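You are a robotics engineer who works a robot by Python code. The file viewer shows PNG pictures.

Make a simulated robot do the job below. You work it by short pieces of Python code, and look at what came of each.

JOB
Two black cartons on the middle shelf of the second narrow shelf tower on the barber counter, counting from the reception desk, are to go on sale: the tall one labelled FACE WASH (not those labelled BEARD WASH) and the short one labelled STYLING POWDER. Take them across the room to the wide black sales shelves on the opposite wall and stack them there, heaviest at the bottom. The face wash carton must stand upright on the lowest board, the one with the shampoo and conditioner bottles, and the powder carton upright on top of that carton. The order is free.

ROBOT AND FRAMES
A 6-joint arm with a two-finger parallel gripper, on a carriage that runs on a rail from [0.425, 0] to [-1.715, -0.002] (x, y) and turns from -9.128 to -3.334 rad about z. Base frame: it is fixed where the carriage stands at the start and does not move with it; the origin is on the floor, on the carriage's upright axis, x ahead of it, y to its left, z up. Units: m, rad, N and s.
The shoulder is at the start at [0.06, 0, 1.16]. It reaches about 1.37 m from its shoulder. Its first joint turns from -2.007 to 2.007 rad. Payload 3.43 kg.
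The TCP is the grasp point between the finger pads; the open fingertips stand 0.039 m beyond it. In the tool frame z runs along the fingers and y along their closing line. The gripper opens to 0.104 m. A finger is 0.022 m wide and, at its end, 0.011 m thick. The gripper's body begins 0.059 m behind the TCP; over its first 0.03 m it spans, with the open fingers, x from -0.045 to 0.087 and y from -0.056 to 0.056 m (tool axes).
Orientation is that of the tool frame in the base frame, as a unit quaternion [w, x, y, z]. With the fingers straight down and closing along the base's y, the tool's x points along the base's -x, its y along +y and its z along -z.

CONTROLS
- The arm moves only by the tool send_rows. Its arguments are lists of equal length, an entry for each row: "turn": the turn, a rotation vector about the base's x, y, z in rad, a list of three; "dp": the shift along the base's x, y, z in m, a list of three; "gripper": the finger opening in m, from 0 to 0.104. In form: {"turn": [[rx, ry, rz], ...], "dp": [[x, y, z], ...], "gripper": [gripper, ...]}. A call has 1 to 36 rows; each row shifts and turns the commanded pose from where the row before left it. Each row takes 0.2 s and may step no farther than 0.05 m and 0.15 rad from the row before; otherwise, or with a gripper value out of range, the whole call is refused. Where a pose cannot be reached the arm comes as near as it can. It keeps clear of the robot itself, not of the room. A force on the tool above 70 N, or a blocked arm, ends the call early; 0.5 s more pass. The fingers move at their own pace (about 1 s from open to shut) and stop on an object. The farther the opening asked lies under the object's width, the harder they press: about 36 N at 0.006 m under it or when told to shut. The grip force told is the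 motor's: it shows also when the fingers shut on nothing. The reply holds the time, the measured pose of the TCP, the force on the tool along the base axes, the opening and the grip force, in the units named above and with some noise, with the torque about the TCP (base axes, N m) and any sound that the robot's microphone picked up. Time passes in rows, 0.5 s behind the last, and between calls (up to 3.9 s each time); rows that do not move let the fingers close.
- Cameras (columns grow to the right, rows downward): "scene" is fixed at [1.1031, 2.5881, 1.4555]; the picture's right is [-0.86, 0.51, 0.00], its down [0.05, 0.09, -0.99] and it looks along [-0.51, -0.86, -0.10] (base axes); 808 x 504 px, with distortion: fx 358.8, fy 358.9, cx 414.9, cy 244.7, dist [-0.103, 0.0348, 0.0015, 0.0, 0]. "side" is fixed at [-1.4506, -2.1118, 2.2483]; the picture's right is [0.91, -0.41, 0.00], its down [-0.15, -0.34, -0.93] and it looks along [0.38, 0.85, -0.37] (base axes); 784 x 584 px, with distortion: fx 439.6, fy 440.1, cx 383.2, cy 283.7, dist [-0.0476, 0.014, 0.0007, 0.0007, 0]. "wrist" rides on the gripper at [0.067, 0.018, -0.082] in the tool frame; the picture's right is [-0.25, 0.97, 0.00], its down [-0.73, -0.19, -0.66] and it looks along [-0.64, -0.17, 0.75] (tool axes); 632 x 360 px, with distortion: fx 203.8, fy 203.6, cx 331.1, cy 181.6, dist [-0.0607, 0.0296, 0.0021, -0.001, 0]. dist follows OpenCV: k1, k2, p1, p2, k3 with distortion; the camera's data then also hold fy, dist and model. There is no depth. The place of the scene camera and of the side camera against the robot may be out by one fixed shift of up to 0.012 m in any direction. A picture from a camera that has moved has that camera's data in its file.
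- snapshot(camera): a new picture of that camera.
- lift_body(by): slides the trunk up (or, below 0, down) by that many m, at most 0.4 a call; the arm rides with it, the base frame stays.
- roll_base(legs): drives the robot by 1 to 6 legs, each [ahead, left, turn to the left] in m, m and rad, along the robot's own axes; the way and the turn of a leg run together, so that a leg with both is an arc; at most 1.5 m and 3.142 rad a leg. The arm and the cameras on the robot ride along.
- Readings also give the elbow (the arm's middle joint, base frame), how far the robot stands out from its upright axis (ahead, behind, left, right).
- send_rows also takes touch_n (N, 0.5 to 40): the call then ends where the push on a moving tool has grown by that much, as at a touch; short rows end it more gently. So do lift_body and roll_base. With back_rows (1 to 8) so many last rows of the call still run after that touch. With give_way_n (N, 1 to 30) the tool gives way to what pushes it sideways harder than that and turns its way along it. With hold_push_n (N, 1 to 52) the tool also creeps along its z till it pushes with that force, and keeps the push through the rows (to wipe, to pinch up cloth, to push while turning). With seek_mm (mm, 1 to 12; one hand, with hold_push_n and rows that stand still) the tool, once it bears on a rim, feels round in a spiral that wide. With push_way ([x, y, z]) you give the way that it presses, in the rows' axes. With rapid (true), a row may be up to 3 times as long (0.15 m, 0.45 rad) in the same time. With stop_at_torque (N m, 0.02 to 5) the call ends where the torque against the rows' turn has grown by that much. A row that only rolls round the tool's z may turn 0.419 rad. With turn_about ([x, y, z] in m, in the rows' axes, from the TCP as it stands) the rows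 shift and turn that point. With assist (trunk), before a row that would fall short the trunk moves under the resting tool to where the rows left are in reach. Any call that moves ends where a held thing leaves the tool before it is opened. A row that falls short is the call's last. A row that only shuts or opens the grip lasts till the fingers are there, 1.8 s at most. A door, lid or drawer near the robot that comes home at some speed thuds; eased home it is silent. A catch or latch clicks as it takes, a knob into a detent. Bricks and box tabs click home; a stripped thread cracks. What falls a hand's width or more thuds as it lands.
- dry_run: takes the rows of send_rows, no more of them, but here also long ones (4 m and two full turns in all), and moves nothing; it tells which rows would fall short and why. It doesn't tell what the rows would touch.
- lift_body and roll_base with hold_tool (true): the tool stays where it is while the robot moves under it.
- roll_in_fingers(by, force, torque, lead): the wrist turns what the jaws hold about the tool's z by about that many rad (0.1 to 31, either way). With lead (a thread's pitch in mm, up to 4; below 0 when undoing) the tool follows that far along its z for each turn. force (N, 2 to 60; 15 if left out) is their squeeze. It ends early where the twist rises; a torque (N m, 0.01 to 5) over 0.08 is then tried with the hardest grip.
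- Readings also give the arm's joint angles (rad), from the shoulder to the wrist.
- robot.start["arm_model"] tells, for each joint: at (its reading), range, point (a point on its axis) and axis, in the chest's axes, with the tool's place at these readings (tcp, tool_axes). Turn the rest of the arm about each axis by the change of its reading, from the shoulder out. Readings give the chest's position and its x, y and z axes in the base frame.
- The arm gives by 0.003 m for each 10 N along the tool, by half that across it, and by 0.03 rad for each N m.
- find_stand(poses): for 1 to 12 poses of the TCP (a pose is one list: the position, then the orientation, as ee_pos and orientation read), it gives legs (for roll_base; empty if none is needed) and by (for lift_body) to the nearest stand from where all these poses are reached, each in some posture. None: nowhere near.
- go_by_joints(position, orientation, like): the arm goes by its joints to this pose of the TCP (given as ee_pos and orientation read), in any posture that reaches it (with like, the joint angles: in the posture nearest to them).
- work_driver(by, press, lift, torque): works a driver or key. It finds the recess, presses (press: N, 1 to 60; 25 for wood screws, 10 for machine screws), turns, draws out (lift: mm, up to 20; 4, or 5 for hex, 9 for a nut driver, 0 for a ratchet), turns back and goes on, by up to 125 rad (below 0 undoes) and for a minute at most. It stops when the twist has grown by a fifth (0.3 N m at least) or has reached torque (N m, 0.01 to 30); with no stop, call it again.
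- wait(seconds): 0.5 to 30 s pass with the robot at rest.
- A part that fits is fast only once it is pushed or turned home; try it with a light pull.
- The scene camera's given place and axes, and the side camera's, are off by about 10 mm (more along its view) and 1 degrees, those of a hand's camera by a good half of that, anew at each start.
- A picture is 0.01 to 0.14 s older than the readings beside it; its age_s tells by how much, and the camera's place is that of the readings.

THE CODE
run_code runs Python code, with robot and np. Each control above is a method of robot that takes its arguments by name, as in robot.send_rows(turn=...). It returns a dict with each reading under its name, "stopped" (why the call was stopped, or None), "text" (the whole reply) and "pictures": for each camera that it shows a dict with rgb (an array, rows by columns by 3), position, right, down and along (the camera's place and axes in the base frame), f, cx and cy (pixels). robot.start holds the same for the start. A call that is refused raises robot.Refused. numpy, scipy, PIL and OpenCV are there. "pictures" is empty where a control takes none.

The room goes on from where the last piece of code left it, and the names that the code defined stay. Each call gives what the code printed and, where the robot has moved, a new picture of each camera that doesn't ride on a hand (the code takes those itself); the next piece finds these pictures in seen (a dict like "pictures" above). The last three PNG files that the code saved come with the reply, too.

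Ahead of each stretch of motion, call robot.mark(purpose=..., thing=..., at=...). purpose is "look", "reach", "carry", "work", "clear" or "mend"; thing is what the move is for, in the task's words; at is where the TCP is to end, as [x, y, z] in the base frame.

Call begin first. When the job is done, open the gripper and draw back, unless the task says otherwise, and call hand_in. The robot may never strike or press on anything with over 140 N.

Request:
begin()

```text
The code runs in /workdir/runs/start0.
t: 0.0
ee_pos: [0.5715, -0.1856, 1.8516]
orientation: [0.0, 0.0, 1.0, -0.001]
ft_force: [-0.9, 1.0, 0.1]
wrist_torque: [-0.01, 0.0, -0.01]
gripper_width: 0.1041
grip_force: 0.0
joint angles: [0.347, 0.141, 0.0, 1.011, 0.0, 1.99, -0.347]
elbow: [0.193, -0.048, 1.8376]
trunk travel left (down, up): [-0.775, 0.215]
robot x, y, heading: [0.0013, -0.0032, 0.001]
stands out: [0.655, 1.945, 0.38, 0.251]
chest position: [-0.0005, 0.0007, 1.1597]
chest axes: [[1.0, 0.0, 0.0], [0.0, 1.0, 0.0], [0.0, 0.0, 1.0]]
at 0 s; pictures: scene, side
```

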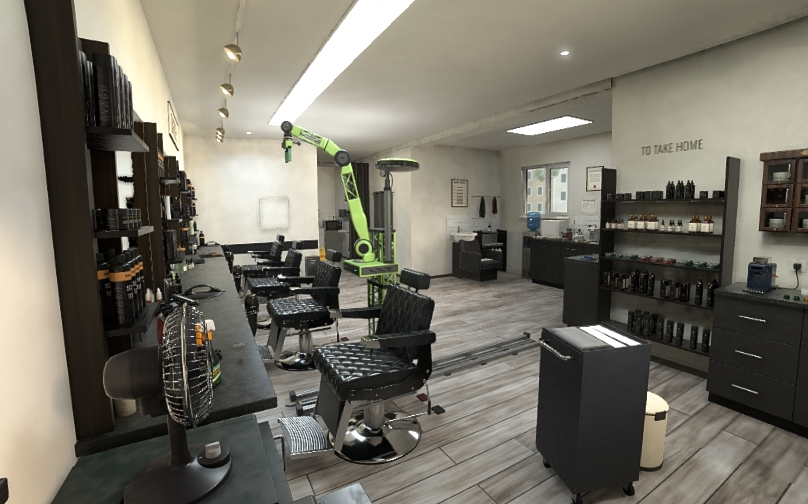

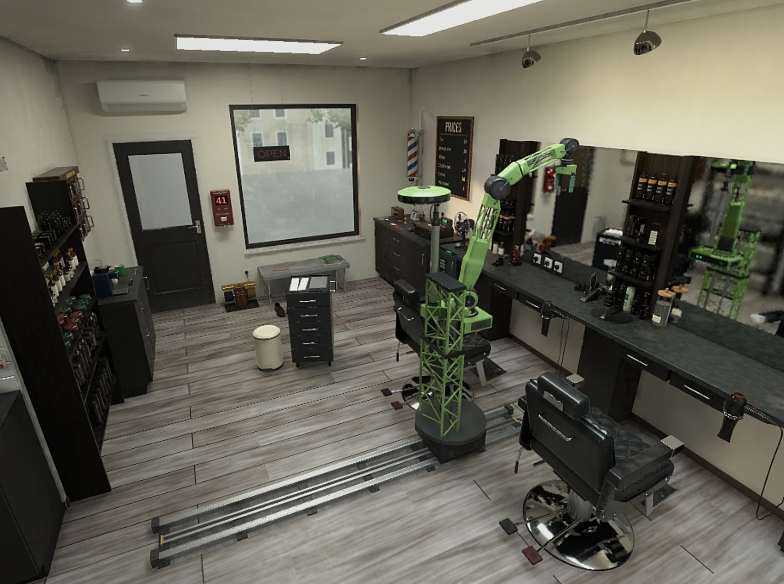

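```python
import json
from PIL import Image
s=robot.start
for k,v in s.items():
    if k=='pictures':
        for c,p in v.items():
            print(c,{kk:(vv if kk!='rgb' else vv.shape) for kk,vv in p.items()})
    else: print(k,v)
w=robot.snapshot(camera='wrist')
print(w['text'])
p=w['pictures']['wrist']
print({kk:(vv if kk!='rgb' else vv.shape) for kk,vv in p.items()})
def save(rgb,name,box=None,z=2):
    im=Image.fromarray(np.asarray(rgb).astype(np.uint8))
    if box: im=im.crop(box)
    im=im.resize((int(im.width*z),int(im.height*z)),Image.LANCZOS)
    im.save(name)
save(p['rgb'],'w0.png')
save(s['pictures']['side']['rgb'],'side0.png',(560,120,740,350),5)
save(s['pictures']['scene']['rgb'],'scene0.png',(570,140,770,390),4)
```

```text
stopped None
text t: 0.0
ee_pos: [0.5715, -0.1856, 1.8516]
orientation: [0.0, 0.0, 1.0, -0.001]
ft_force: [-0.9, 1.0, 0.1]
wrist_torque: [-0.01, 0.0, -0.01]
gripper_width: 0.1041
grip_force: 0.0
joint angles: [0.347, 0.141, 0.0, 1.011, 0.0, 1.99, -0.347]
elbow: [0.193, -0.048, 1.8376]
trunk travel left (down, up): [-0.775, 0.215]
robot x, y, heading: [0.0013, -0.0032, 0.001]
stands out: [0.655, 1.945, 0.38, 0.251]
chest position: [-0.0005, 0.0007, 1.1597]
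chest axes: [[1.0, 0.0, 0.0], [0.0, 1.0, 0.0], [0.0, 0.0, 1.0]]
t 0.0
ee_pos [0.5715, -0.1856, 1.8516]
orientation [0.0, 0.0, 1.0, -0.001]
ft_force [-0.9, 1.0, 0.1]
wrist_torque [-0.01, 0.0, -0.01]
gripper_width 0.1041
grip_force 0.0
joint angles [0.347, 0.141, 0.0, 1.011, 0.0, 1.99, -0.347]
elbow [0.193, -0.048, 1.8376]
trunk travel left (down, up) [-0.775, 0.215]
robot x, y, heading [0.0013, -0.0032, 0.001]
stands out [0.655, 1.945, 0.38, 0.251]
chest position [-0.0005, 0.0007, 1.1597]
chest axes [[1.0, 0.0, 0.0], [0.0, 1.0, 0.0], [0.0, 0.0, 1.0]]
scene {'position': array([1.1031, 2.5881, 1.4555]), 'right': array([-0.8607,  0.5091,  0.    ]), 'down': array([ 0.0513,  0.0867, -0.9949]), 'along': array([-0.5066, -0.8563, -0.1008]), 'f': 358.8, 'cx': 414.9, 'cy': 244.7, 'fy': 358.9, 'dist': array([-0.103 ,  0.0348,  0.0015,  0.    ,  0.    ]), 'model': 'radial', 'age_s': 0.033, 'rgb': (504, 808, 3)}
wrist {'position': array([ 0.5044, -0.168 ,  1.9346]), 'right': array([0.2521, 0.9677, 0.0013]), 'down': array([ 0.7297, -0.1909,  0.6566]), 'along': array([ 0.6356, -0.1646, -0.7542]), 'f': 203.8, 'cx': 331.1, 'cy': 181.6, 'fy': 203.6, 'dist': array([-0.0607,  0.0296,  0.0021, -0.001 ,  0.    ]), 'model': 'radial', 'age_s': 0.038, 'rgb': (360, 632, 3)}
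side {'position': array([-1.4506, -2.1118,  2.2483]), 'right': array([ 0.9124, -0.4093,  0.    ]), 'down': array([-0.151 , -0.3366, -0.9294]), 'along': array([ 0.3804,  0.848 , -0.369 ]), 'f': 439.6, 'cx': 383.2, 'cy': 283.7, 'fy': 440.1, 'dist': array([-0.0476,  0.014 ,  0.0007,  0.0007,  0.    ]), 'model': 'radial', 'age_s': 0.028, 'rgb': (584, 784, 3)}
arm_model {'at': [0.34715, 0.1405, 0.0, 1.01089, 0.0, 1.9902, -0.34715], 'range': [[-1.95477, 1.95477], [-0.31416, 2.70526], [0.0, 0.0], [0.03491, 2.56563], [-2.86234, 2.86234], [-2.00713, 2.00713], [-3.00197, 3.00197]], 'point': [[0.06, 0.0, -0.1], [0.06, 0.0, 0.0], [0.0873, -0.0099, 0.205], [0.1941, -0.0485, 0.6767], [0.3027, -0.0878, 0.779], [0.5714, -0.185, 0.9064], [0.5714, -0.185, 0.8364]], 'axis': [[0.0, 0.0, -1.0], [0.3402, 0.9404, 0.0], [0.0, 0.0, 0.0], [0.3402, 0.9404, 0.0], [0.8589, -0.3107, 0.4072], [0.3402, 0.9403, 0.0], [0.0, -0.0001, -1.0]], 'slides': [False, False, False, False, False, False, False], 'tcp': [0.5714, -0.185, 0.6919], 'tool_axes': [[-1.0, 0.0, 0.0], [0.0, 1.0, -0.0001], [0.0, -0.0001, -1.0]]}
taken
{'position': array([ 0.5044, -0.168 ,  1.9346]), 'right': array([0.2521, 0.9677, 0.0013]), 'down': array([ 0.7297, -0.1909,  0.6566]), 'along': array([ 0.6356, -0.1646, -0.7542]), 'f': 203.8, 'cx': 331.1, 'cy': 181.6, 'fy': 203.6, 'dist': array([-0.0607,  0.0296,  0.0021, -0.001 ,  0.    ]), 'model': 'radial', 'age_s': 0.038, 'rgb': (360, 632, 3)}
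at 0 s; pictures: w0.png, side0.png, scene0.png
```

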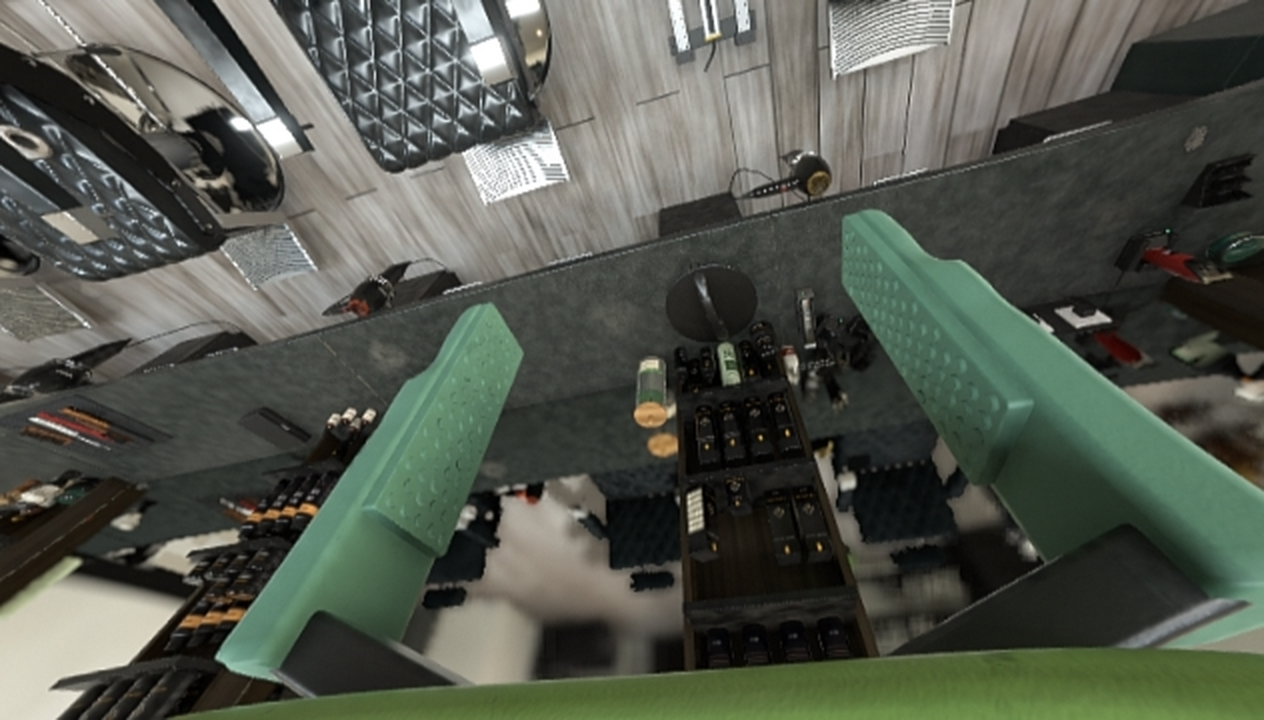

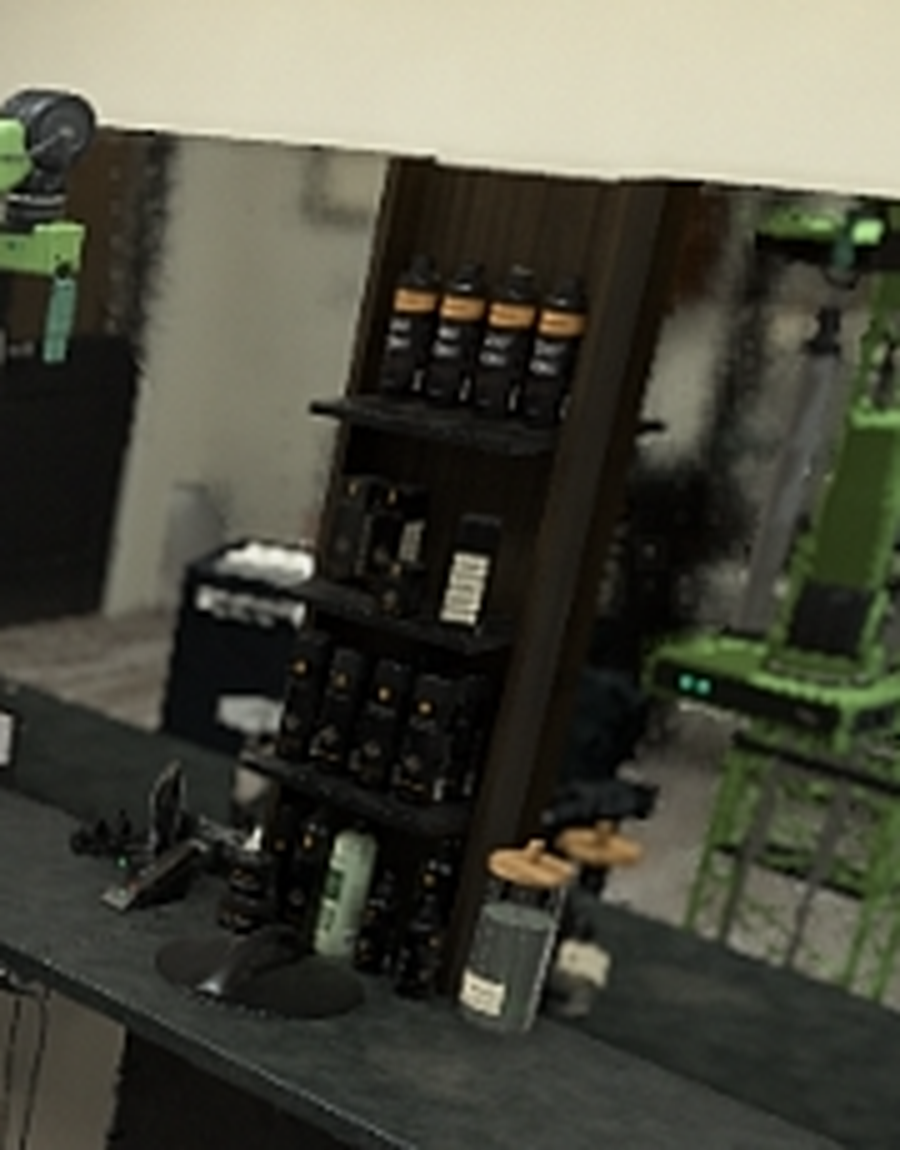

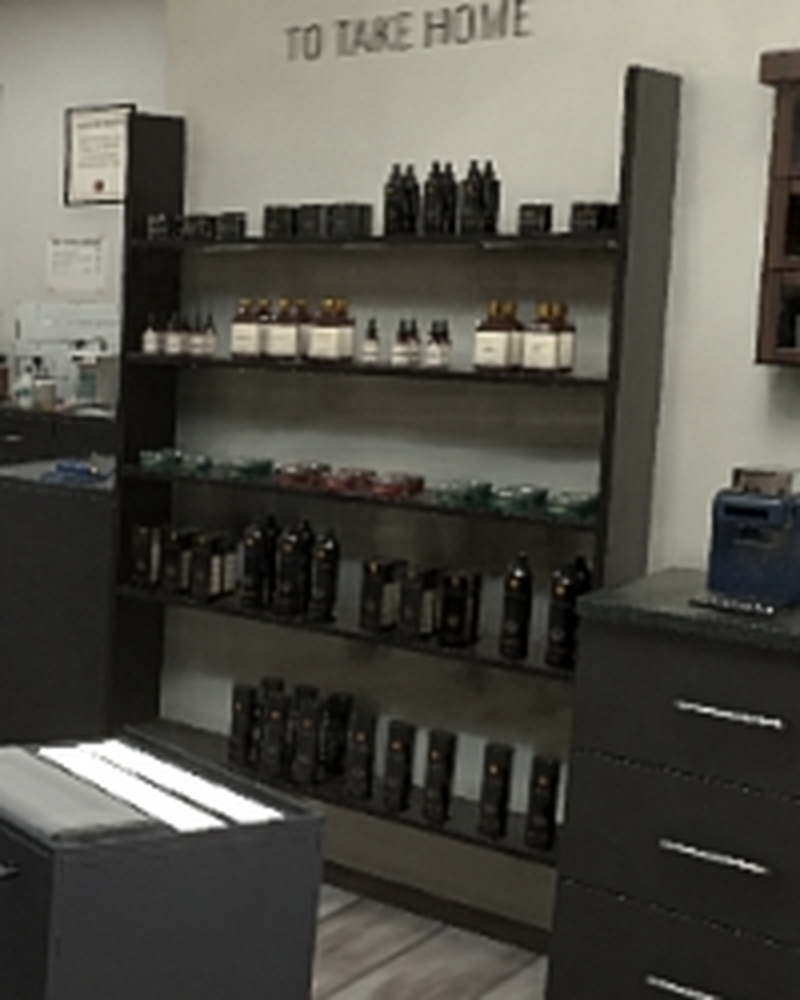

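```python
import cv2
from scipy.spatial.transform import Rotation as R
def KD(p):
    return np.array([[p['f'],0,p['cx']],[0,p['fy'],p['cy']],[0,0,1.]]),np.array(p['dist'],float)
def ray(p,uv):
    K,D=KD(p)
    x,y=cv2.undistortPointsIter(np.array([[uv]],float),K,D,None,None,(3,100,1e-9))[0,0]
    d=p['right']*x+p['down']*y+p['along']
    return np.array(p['position']),d/np.linalg.norm(d)
def proj(p,X):
    K,D=KD(p)
    X=np.atleast_2d(np.array(X,float))-p['position']
    C=np.stack([X@p['right'],X@p['down'],X@p['along']],1)
    return cv2.projectPoints(C,np.zeros(3),np.zeros(3),K,D)[0][:,0]
def tri(obs):
    A=np.zeros((3,3));b=np.zeros(3)
    for p,uv in obs:
        o,d=ray(p,uv);M=np.eye(3)-np.outer(d,d);A+=M;b+=M@o
    X=np.linalg.solve(A,b)
    return X,[np.round(proj(p,X)[0]-uv,1) for p,uv in obs]
def hit(p,uv,ax,val):
    o,d=ray(p,uv);return o+d*(val-o[ax])/d[ax]
from PIL import ImageDraw
def zoom(rgb,name,box,z=6,gamma=0.6,step=10,rot=False):
    a=(255*(np.asarray(rgb)/255.)**gamma).astype(np.uint8)
    im=Image.fromarray(a).crop(box)
    im=im.resize((int(im.width*z),int(im.height*z)),Image.BICUBIC)
    d=ImageDraw.Draw(im)
    for u in range((box[0]//step+1)*step,box[2],step):
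        x=(u-box[0]+.5)*z;d.line([x,0,x,8],fill='yellow');d.text((x-8,10),str(u),fill='yellow')
    for v in range((box[1]//step+1)*step,box[3],step):
        y=(v-box[1]+.5)*z;d.line([0,y,8,y],fill='yellow');d.text((10,y-5),str(v),fill='yellow')
    im.save(name)
def avg(cam,n=8):
    ps=[robot.snapshot(camera=cam)['pictures'][cam] for i in range(n)]
    p=dict(ps[-1]);p['rgb']=np.mean([q['rgb'].astype(float) for q in ps],0)
    for k in ['position','right','down','along']: p[k]=np.mean([q[k] for q in ps],0)
    return p
W0=avg('wrist');SC=avg('scene');SD=avg('side')
zoom(W0['rgb'],'w0.png',(310,150,460,340),6)
zoom(SD['rgb'],'side0.png',(590,140,710,340),6)
zoom(SC['rgb'],'scene0.png',(580,150,750,390),5)
```

```text
at 0 s; pictures: w0.png, side0.png, scene0.png
```

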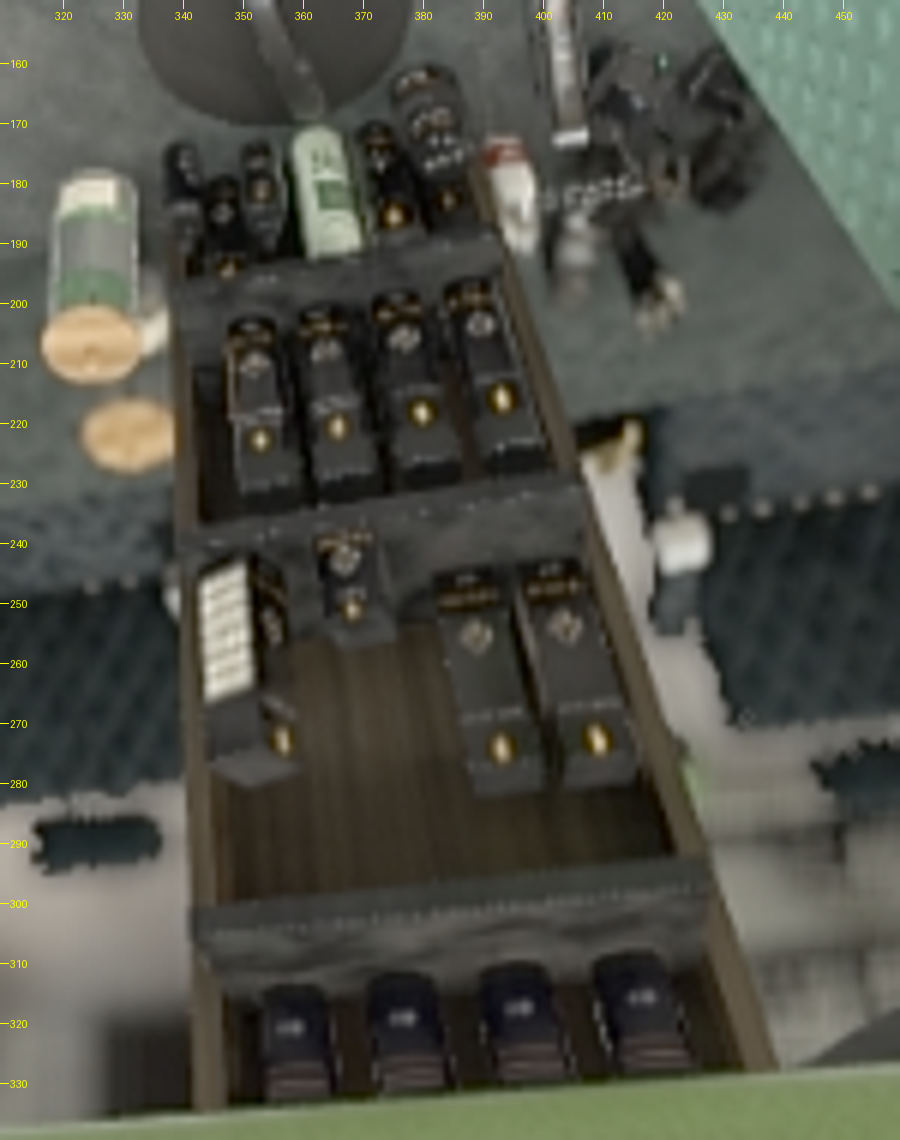

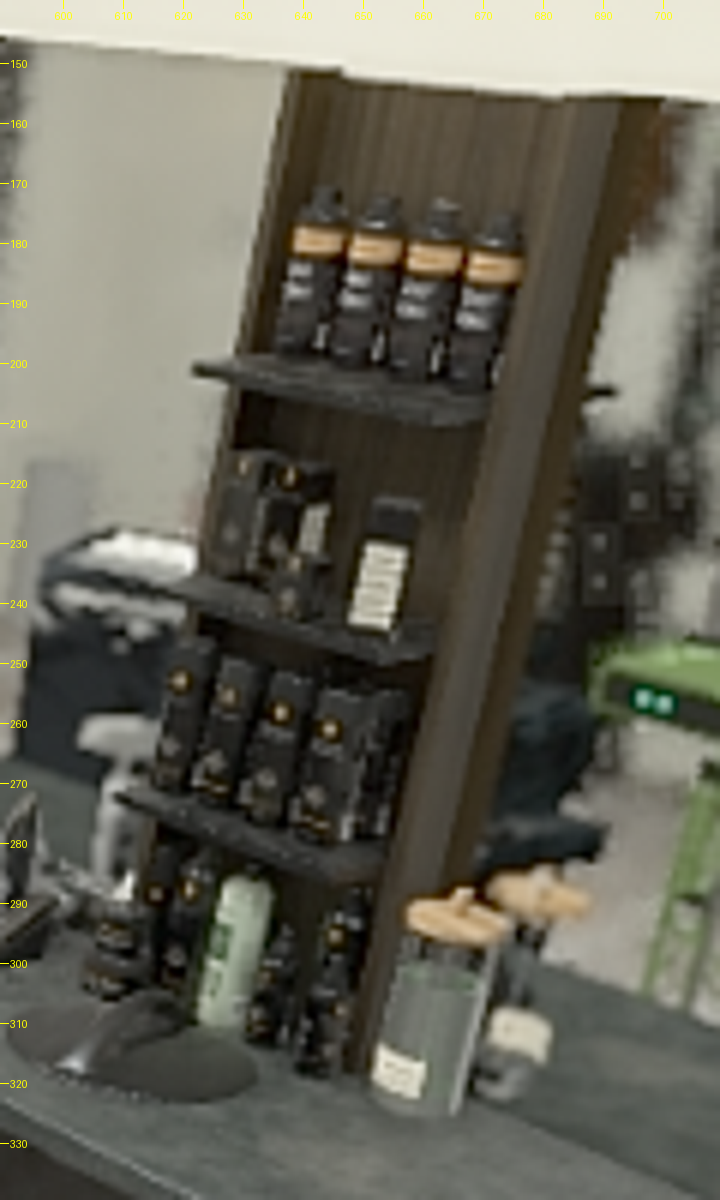

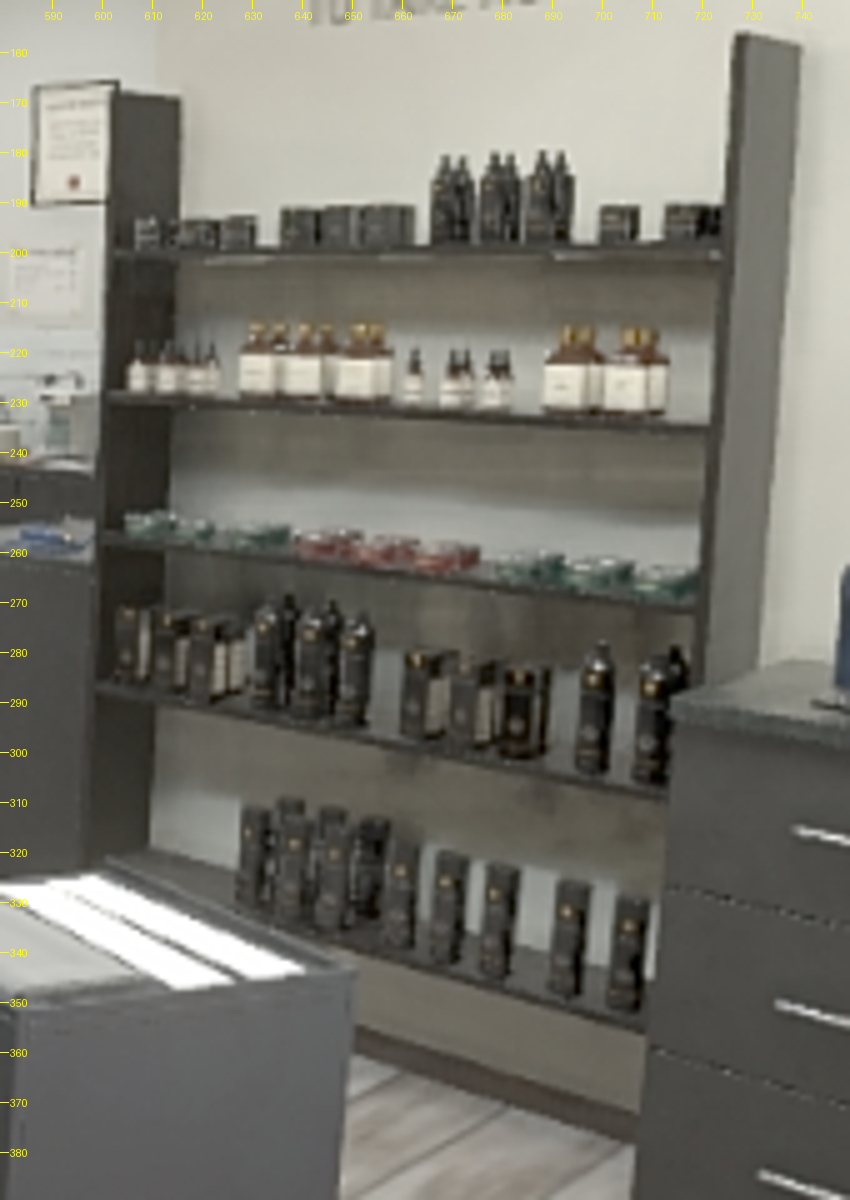

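```python
np.set_printoptions(precision=4,suppress=True)
for n,a,b in [('powder emb',(368,251),(638.5,233.3)),('beard1',(409,272.7),(630,217.3)),('beard2',(393,274),(637.7,218.7)),
 ('l1',(393,216),(619.5,252.7)),('l2',(380,218),(627.5,255.5)),('l3',(365.7,220.5),(636.3,258)),('l4',(353,222.7),(644.3,261)),
 ('fw label top +y',(352,264),(650.5,229.5)),('fw label top -y',(343.7,266.5),(657.5,230)),('fw label bot +y',(350.5,242.5),(647.5,243.5)),
 ('midshelf +y',(406,230),(616,237)),('midshelf -y',(341,239),(653,249)),('top +y',(427,296),(621.5,200)),('top -y',(341.5,304),(663,208)),('jar',(324.5,207),(666,292))]:
    print(n,*tri([(W0,a),(SD,b)]))
zoom(SD['rgb'],'side0.png',(0,160,170,520),3.5,step=20)
zoom(SC['rgb'],'scene0.png',(100,100,460,480),3,step=20)
zoom(SD['rgb'],'side1.png',(360,120,720,584),2.5,step=20)
```

```text
powder emb [ 1.2993 -0.2133  1.4827] [array([ 0. , -0.2]), array([ 0.1, -0.1])]
beard1 [ 1.3878 -0.0633  1.5542] [array([ 0. , -0.6]), array([ 0.3, -0.3])]
beard2 [ 1.3786 -0.1294  1.5576] [array([ 0. , -0.1]), array([ 0., -0.])]
l1 [ 1.338  -0.0702  1.2965] [array([-0.1,  0.3]), array([-0.2,  0.2])]
l2 [ 1.3418 -0.1341  1.2934] [array([-0.1,  0.4]), array([-0.3,  0.2])]
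l3 [ 1.3393 -0.206   1.2966] [array([-0.1,  0.5]), array([-0.3,  0.3])]
l4 [ 1.3392 -0.2702  1.2956] [array([-0. ,  0.2]), array([-0.1,  0.1])]
fw label top +y [ 1.3072 -0.2868  1.5264] [array([ 0. , -0.3]), array([ 0.1, -0.1])]
fw label top -y [ 1.3203 -0.3252  1.5289] [array([-0. ,  0.4]), array([-0.1,  0.2])]
fw label bot +y [ 1.3065 -0.2864  1.428 ] [array([-0.1,  0.4]), array([-0.2,  0.2])]
midshelf +y [ 1.3098 -0.0368  1.4071] [array([-0.2,  0.8]), array([-0.4,  0.3])]
midshelf -y [ 1.3099 -0.3301  1.4011] [array([-0.1,  0.5]), array([-0.3,  0.3])]
top +y [ 1.2964 -0.0378  1.6789] [array([-0.1, -0.7]), array([ 0.2, -0.2])]
top -y [ 1.3071 -0.3373  1.6773] [array([-0. ,  0.6]), array([-0.1,  0.3])]
jar [ 1.3833 -0.4383  1.1189] [array([-0.3,  0.9]), array([-0.7,  0.5])]
at 0 s; pictures: side0.png, scene0.png, side1.png
```

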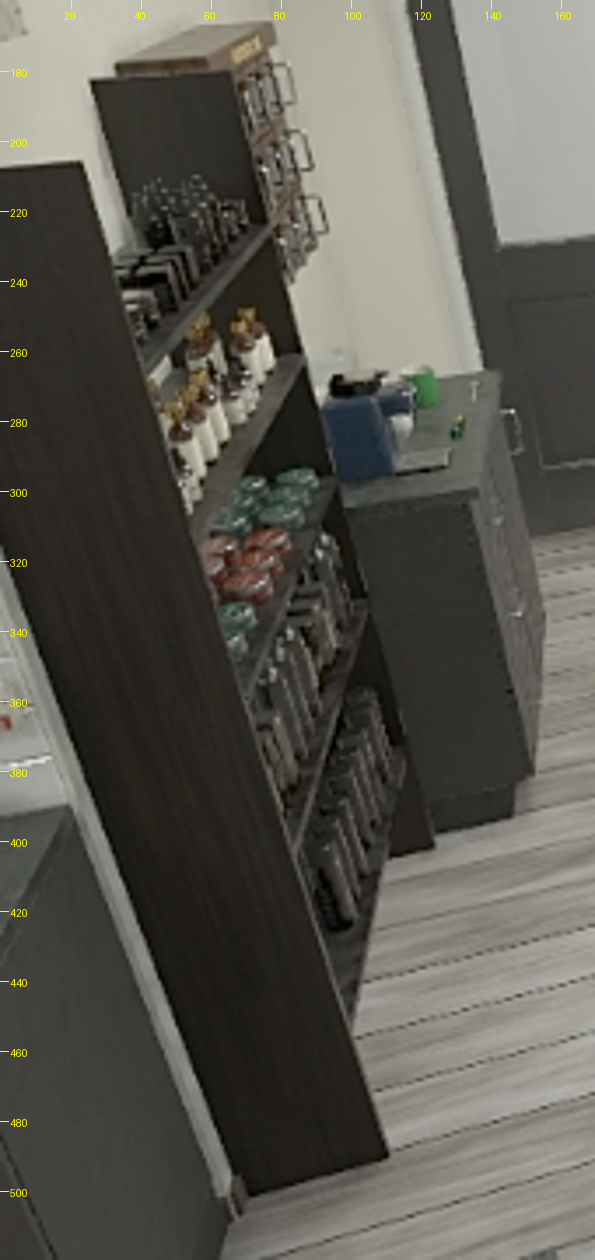

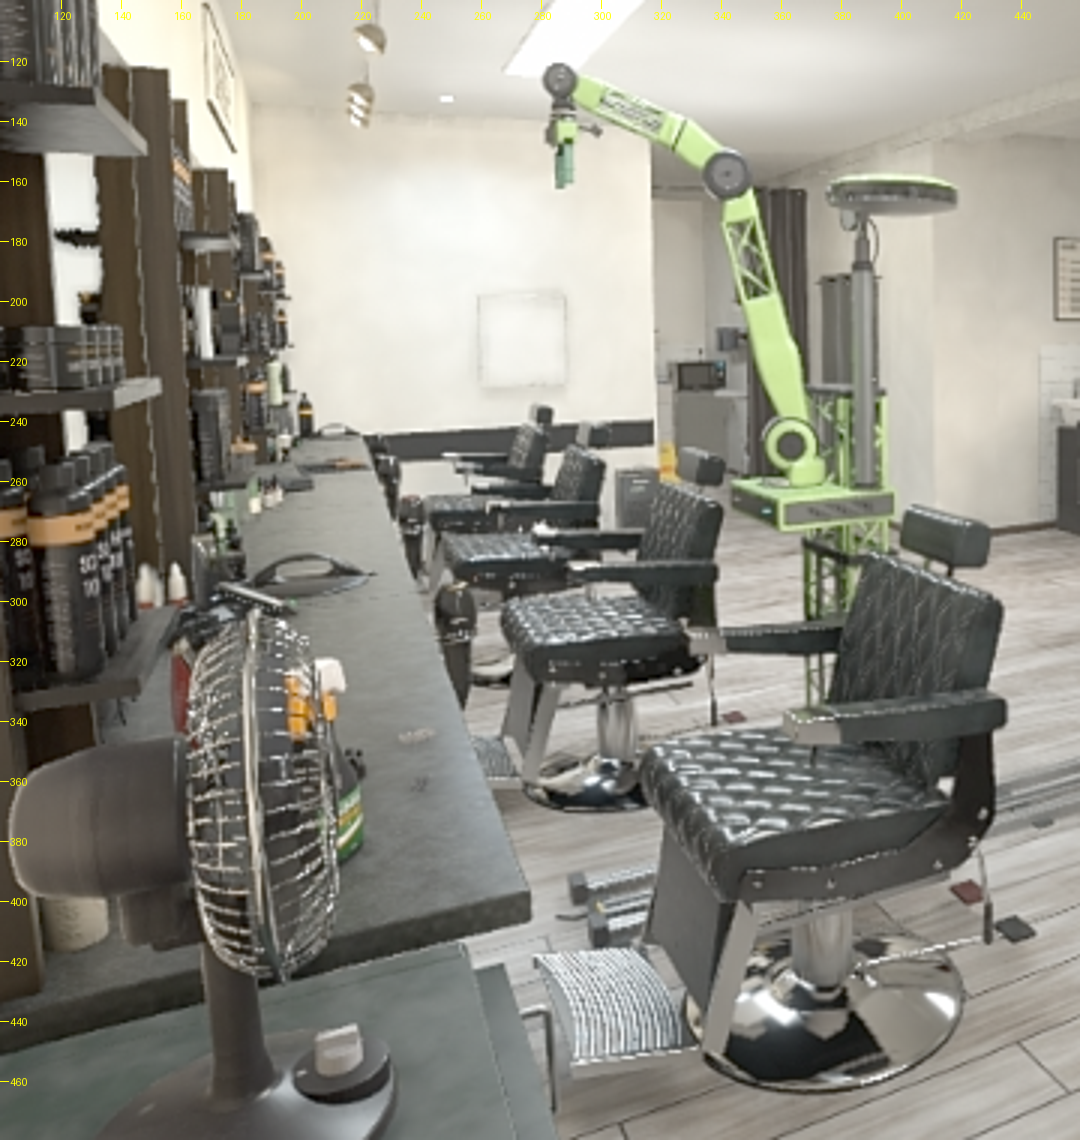

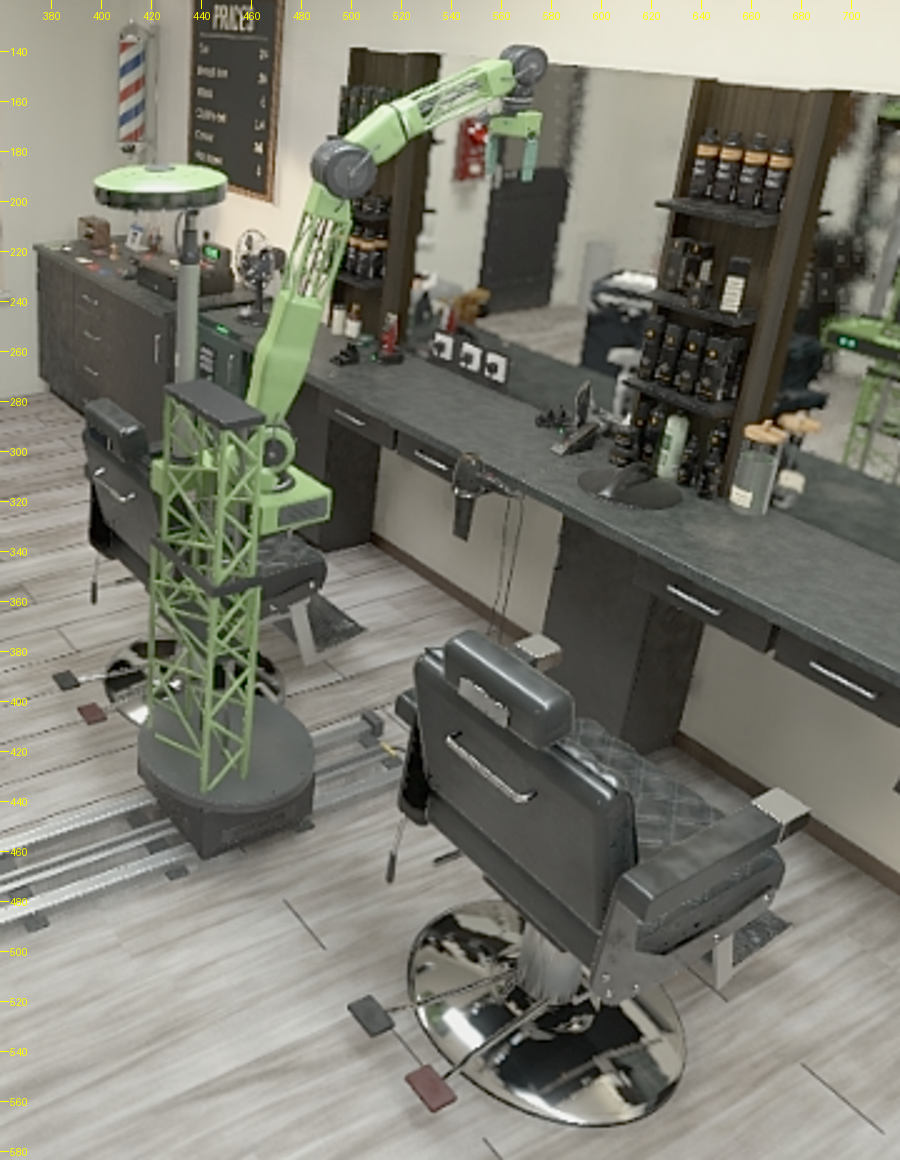

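```python
for n,a,b in [('-y top',(601.5,168),(23,206)),('+y top',(727,156.5),(66,180)),('3rd',(719,270),(96,296)),('4th',(721.5,234.5),(86.5,261)),('5th',(724,200),(77,224)),
  ('wrist joint',(285.8,125.5),(569,145)),('elbow',(341.5,157),(497,186)),('fingertip mid',(287,161.5),(563.5,190))]:
    print(n,*tri([(SC,a),(SD,b)]))
for uv in [(110.5,490),(123.5,401),(70,500.5),(146,392),(64,512),(297,366),(332,362),(268,368),(580,545),(155,560),(153,525)]: print(uv,hit(SD,uv,2,0))
for uv in [(599,321),(630,332),(650,339),(708,355),(599.5,287),(713,309),(600,257),(601,229)]:
    print(uv,[hit(SC,uv,0,x) for x in (-2.1,-2.15,-2.2)])
```

```text
-y top [-2.2173  0.5457  1.8429] [array([-0.3,  1.8]), array([-0.7, -3.4])]
+y top [-2.2207  1.5685  1.8415] [array([-0.6,  3.1]), array([-0.4, -3.3])]
3rd [-2.2223  1.5625  0.9734] [array([-2. ,  3.6]), array([-1.7, -3.7])]
4th [-2.2229  1.5628  1.2517] [array([-1.4,  3.2]), array([-1.2, -3.4])]
5th [-2.2224  1.5664  1.5226] [array([-0.7,  2.2]), array([-0.6, -2.3])]
wrist joint [ 0.5696 -0.1861  2.0707] [array([0. , 0.1]), array([-0. , -0.1])]
elbow [ 0.1818 -0.0657  1.8456] [array([0.1, 0.3]), array([ 0. , -0.3])]
fingertip mid [ 0.5626 -0.1992  1.8132] [array([-0. , -0.6]), array([-0.1,  0.8])]
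(110.5, 490) [-2.2032  0.4993  0.    ]
(123.5, 401) [-2.211   1.5196  0.    ]
(70, 500.5) [-2.4311  0.5055  0.    ]
(146, 392) [-2.0408  1.5849  0.    ]
(64, 512) [-2.4485  0.4199  0.    ]
(297, 366) [-0.7368  1.4691  0.    ]
(332, 362) [-0.4121  1.4027  0.    ]
(268, 368) [-0.9952  1.545   0.    ]
(580, 545) [ 0.2513 -1.0101  0.    ]
(155, 560) [-1.924  -0.1382  0.    ]
(153, 525) [-1.9405  0.1071  0.    ]
(599, 321) [array([-2.1   ,  0.6729,  0.383 ]), array([-2.15  ,  0.643 ,  0.3663]), array([-2.2   ,  0.6131,  0.3496])]
(630, 332) [array([-2.1   ,  0.9813,  0.3618]), array([-2.15  ,  0.9562,  0.3447]), array([-2.2   ,  0.9311,  0.3276])]
(650, 339) [array([-2.1   ,  1.1591,  0.3504]), array([-2.15  ,  1.1368,  0.3331]), array([-2.2   ,  1.1145,  0.3159])]
(708, 355) [array([-2.1   ,  1.5942,  0.3561]), array([-2.15  ,  1.5787,  0.339 ]), array([-2.2   ,  1.5632,  0.3218])]
(599.5, 287) [array([-2.1   ,  0.6549,  0.7151]), array([-2.15  ,  0.6248,  0.7036]), array([-2.2   ,  0.5946,  0.692 ])]
(713, 309) [array([-2.1   ,  1.5957,  0.7191]), array([-2.15  ,  1.5802,  0.7076]), array([-2.2   ,  1.5648,  0.6961])]
(600, 257) [array([-2.1   ,  0.6425,  1.0042]), array([-2.15  ,  0.6121,  0.9971]), array([-2.2   ,  0.5817,  0.9901])]
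(601, 229) [array([-2.1   ,  0.6386,  1.2713]), array([-2.15  ,  0.6082,  1.2684]), array([-2.2   ,  0.5777,  1.2656])]
at 0 s; pictures: none, as the robot has not moved
```

```python
from scipy.optimize import least_squares
AM=robot.start['arm_model'];q0=np.array(AM['at']);RNG=np.array(AM['range'])
def fk(q,base=(0,0,1.16),pts=False):
    Rm=np.eye(3);t=np.zeros(3);P=[]
    for i in range(7):
        a=np.array(AM['axis'][i]);p=np.array(AM['point'][i]);P.append(Rm@p+t)
        if np.linalg.norm(a)<.5: continue
        r=R.from_rotvec(a/np.linalg.norm(a)*(q[i]-q0[i])).as_matrix()
        t=t+Rm@(p-r@p);Rm=Rm@r
    B=R.from_euler('z',base[1]).as_matrix();b=np.array([base[0],0,base[2]])
    pos=B@(Rm@np.array(AM['tcp'])+t)+b;M=B@Rm@np.array(AM['tool_axes']).T
    if pts: return pos,M,np.array(P)@B.T+b
    return pos,M
IDX=[0,1,3,4,5,6]
def ik(pos,M,base,seed):
    def f(x):
        q=np.zeros(7);q[IDX]=x;p,m=fk(q,base)
        return np.r_[p-pos,0.3*R.from_matrix(m@M.T).as_rotvec()]
    s=least_squares(f,np.clip(np.array(seed)[IDX],RNG[IDX,0]+1e-3,RNG[IDX,1]-1e-3),bounds=(RNG[IDX,0],RNG[IDX,1]))
    q=np.zeros(7);q[IDX]=s.x;return q,np.linalg.norm(s.fun)
def ori(yaw,pitch=0):
    # fingers level along yaw (deg), pitched down by pitch, camera on top
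    M=np.array([[0,0,1.],[0,-1,0],[1,0,0]]).T
    return R.from_euler('ZY',[yaw,pitch],degrees=True).as_matrix()@M
def quat(M):
    x=R.from_matrix(M).as_quat();return [x[3],x[0],x[1],x[2]]
def mat(q): return R.from_quat([q[1],q[2],q[3],q[0]]).as_matrix()
print(fk(q0),np.linalg.det(ori(0)))
for n,pos,M,bs in [('fw',(1.33,-.3,1.5),ori(25),[(.3,0,1.16),(.4,0,1.16),(.4,0,1.0)]),('fwback',(1.15,-.38,1.52),ori(25),[(.3,0,1.16)]),('pw',(1.32,-.213,1.46),ori(0),[(.3,0,1.16),(.4,0,1.16),(.2,0,1.16)]),('pw-10',(1.32,-.213,1.46),ori(-10),[(.3,0,1.16),(.4,0,1.16),(.2,0,1.16)]),
   ('place',(-2.28,.7,.44),ori(180),[(-1.4,2.5,1.16),(-1.6,2.5,1.16),(-1.5,2.5,.76),(-1.4,2.5,.76),(-1.4,2.5,.4)])]:
    for b in bs:
        for sd in ([.3,.5,0,1,1.5,.8,1.5],[.3,.5,0,1,-1.5,.8,-1.5]):
            print(n,b,*ik(np.array(pos),M,b,sd))
zoom(SC['rgb'],'scene0.png',(140,160,200,270),10,step=5)
zoom(W0['rgb'],'w0.png',(330,222,425,292),12,step=5)
zoom(SD['rgb'],'side0.png',(610,205,675,255),16,step=5)
```

```text
(array([ 0.5714, -0.185 ,  1.8519]), array([[-1.    ,  0.    ,  0.    ],
       [ 0.    ,  1.    , -0.0001],
       [ 0.    , -0.0001, -1.    ]])) 1.0
fw (0.3, 0, 1.16) [0.4666 0.6341 0.     1.4569 1.9446 1.0035 0.9404] 7.085421224937496e-10
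fw (0.3, 0, 1.16) [ 0.4666  0.6341  0.      1.4568 -1.1973 -1.0034 -2.201 ] 3.8447897227635656e-14
fw (0.4, 0, 1.16) [0.5243 0.5194 0.     1.6875 1.9647 1.0918 0.8372] 8.721659209792982e-14
fw (0.4, 0, 1.16) [ 0.5243  0.5194  0.      1.6875 -1.1772 -1.0917 -2.3042] 6.195637278144981e-12
fw (0.4, 0, 1.0) [0.5243 0.4314 0.     1.4743 1.7969 0.999  1.1691] 8.804936568807899e-12
fw (0.4, 0, 1.0) [ 0.5243  0.4314  0.      1.4743 -1.345  -0.9989 -1.9723] 1.8999394872566273e-09
fwback (0.3, 0, 1.16) [0.6688 0.4782 0.     1.7169 1.8567 1.1979 0.8921] 4.349593607470177e-14
fwback (0.3, 0, 1.16) [ 0.6688  0.4782  0.      1.7169 -1.2852 -1.1978 -2.2493] 8.3252046387265e-14
pw (0.3, 0, 1.16) [0.2783 0.5447 0.     1.7399 2.7304 0.7572 0.3069] 1.0428062905242018e-11
pw (0.3, 0, 1.16) [ 0.2783  0.5447  0.      1.7399 -0.4116 -0.7571 -2.8343] 1.4561795345232553e-10
pw (0.4, 0, 1.16) [0.3187 0.4355 0.     1.9592 2.7192 0.8696 0.2822] 1.0617726900255146e-10
pw (0.4, 0, 1.16) [ 0.3188  0.4355  0.      1.9592 -0.4227 -0.8695 -2.8591] 4.4493958833247864e-10
pw (0.2, 0, 1.16) [0.2468 0.6649 0.     1.4885 2.7125 0.6272 0.3548] 1.6652671511644387e-12
pw (0.2, 0, 1.16) [ 0.2468  0.6649  0.      1.4885 -0.4295 -0.6271 -2.7864] 2.4733872492840693e-13
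pw-10 (0.3, 0, 1.16) [0.2655 0.5362 0.     1.7393 2.8623 0.7034 0.2125] 0.028566817048288045
pw-10 (0.3, 0, 1.16) [ 0.1658  0.5325  0.      1.7309 -2.8623  0.6723 -0.2171] 0.05290353051984816
pw-10 (0.4, 0, 1.16) [0.3005 0.4255 0.     1.9631 2.8623 0.8214 0.1902] 0.02505349119612768
pw-10 (0.4, 0, 1.16) [ 0.1739  0.4181  0.      1.9526 -2.8623  0.7773 -0.1975] 0.06288465630836682
pw-10 (0.2, 0, 1.16) [0.2345 0.6581 0.     1.4846 2.8623 0.5665 0.2349] 0.028666444200217352
pw-10 (0.2, 0, 1.16) [ 0.16    0.6569  0.      1.4785 -2.8623  0.5477 -0.2374] 0.04182625638263695
place (-1.4, 2.5, 1.16) [0.1796 2.1744 0.     0.1677 2.1473 1.0546 0.6448] 0.0033918298848927076
place (-1.4, 2.5, 1.16) [ 0.1796  2.1744  0.      0.1677 -0.9946 -1.0545 -2.4965] 0.003388441593007916
place (-1.6, 2.5, 1.16) [0.3681 1.9268 0.     0.9761 2.1192 1.4447 0.2031] 1.4664925262607045e-10
place (-1.6, 2.5, 1.16) [ 0.3681  1.9268  0.      0.9761 -1.0226 -1.4446 -2.9384] 2.2470529030564532e-07
place (-1.5, 2.5, 0.76) [0.2673 1.3382 0.     1.5511 2.2173 1.4168 0.2005] 2.5117646908366105e-10
place (-1.5, 2.5, 0.76) [ 0.2673  1.3382  0.      1.5511 -0.9245 -1.4167 -2.941 ] 1.0037901746242652e-08
place (-1.4, 2.5, 0.76) [0.1802 1.3785 0.     1.3662 2.2798 1.3045 0.2977] 1.0904983937700637e-11
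place (-1.4, 2.5, 0.76) [ 0.1802  1.3785  0.      1.3662 -0.8621 -1.3044 -2.8437] 6.591795212458802e-11
place (-1.4, 2.5, 0.4) [0.1802 0.9377 0.     1.5309 2.1996 1.1325 0.5283] 2.979086848204022e-10
place (-1.4, 2.5, 0.4) [ 0.1802  0.9377  0.      1.5309 -0.9423 -1.1324 -2.6131] 1.4976377446261876e-12
at 0 s; pictures: scene0.png, w0.png, side0.png
```

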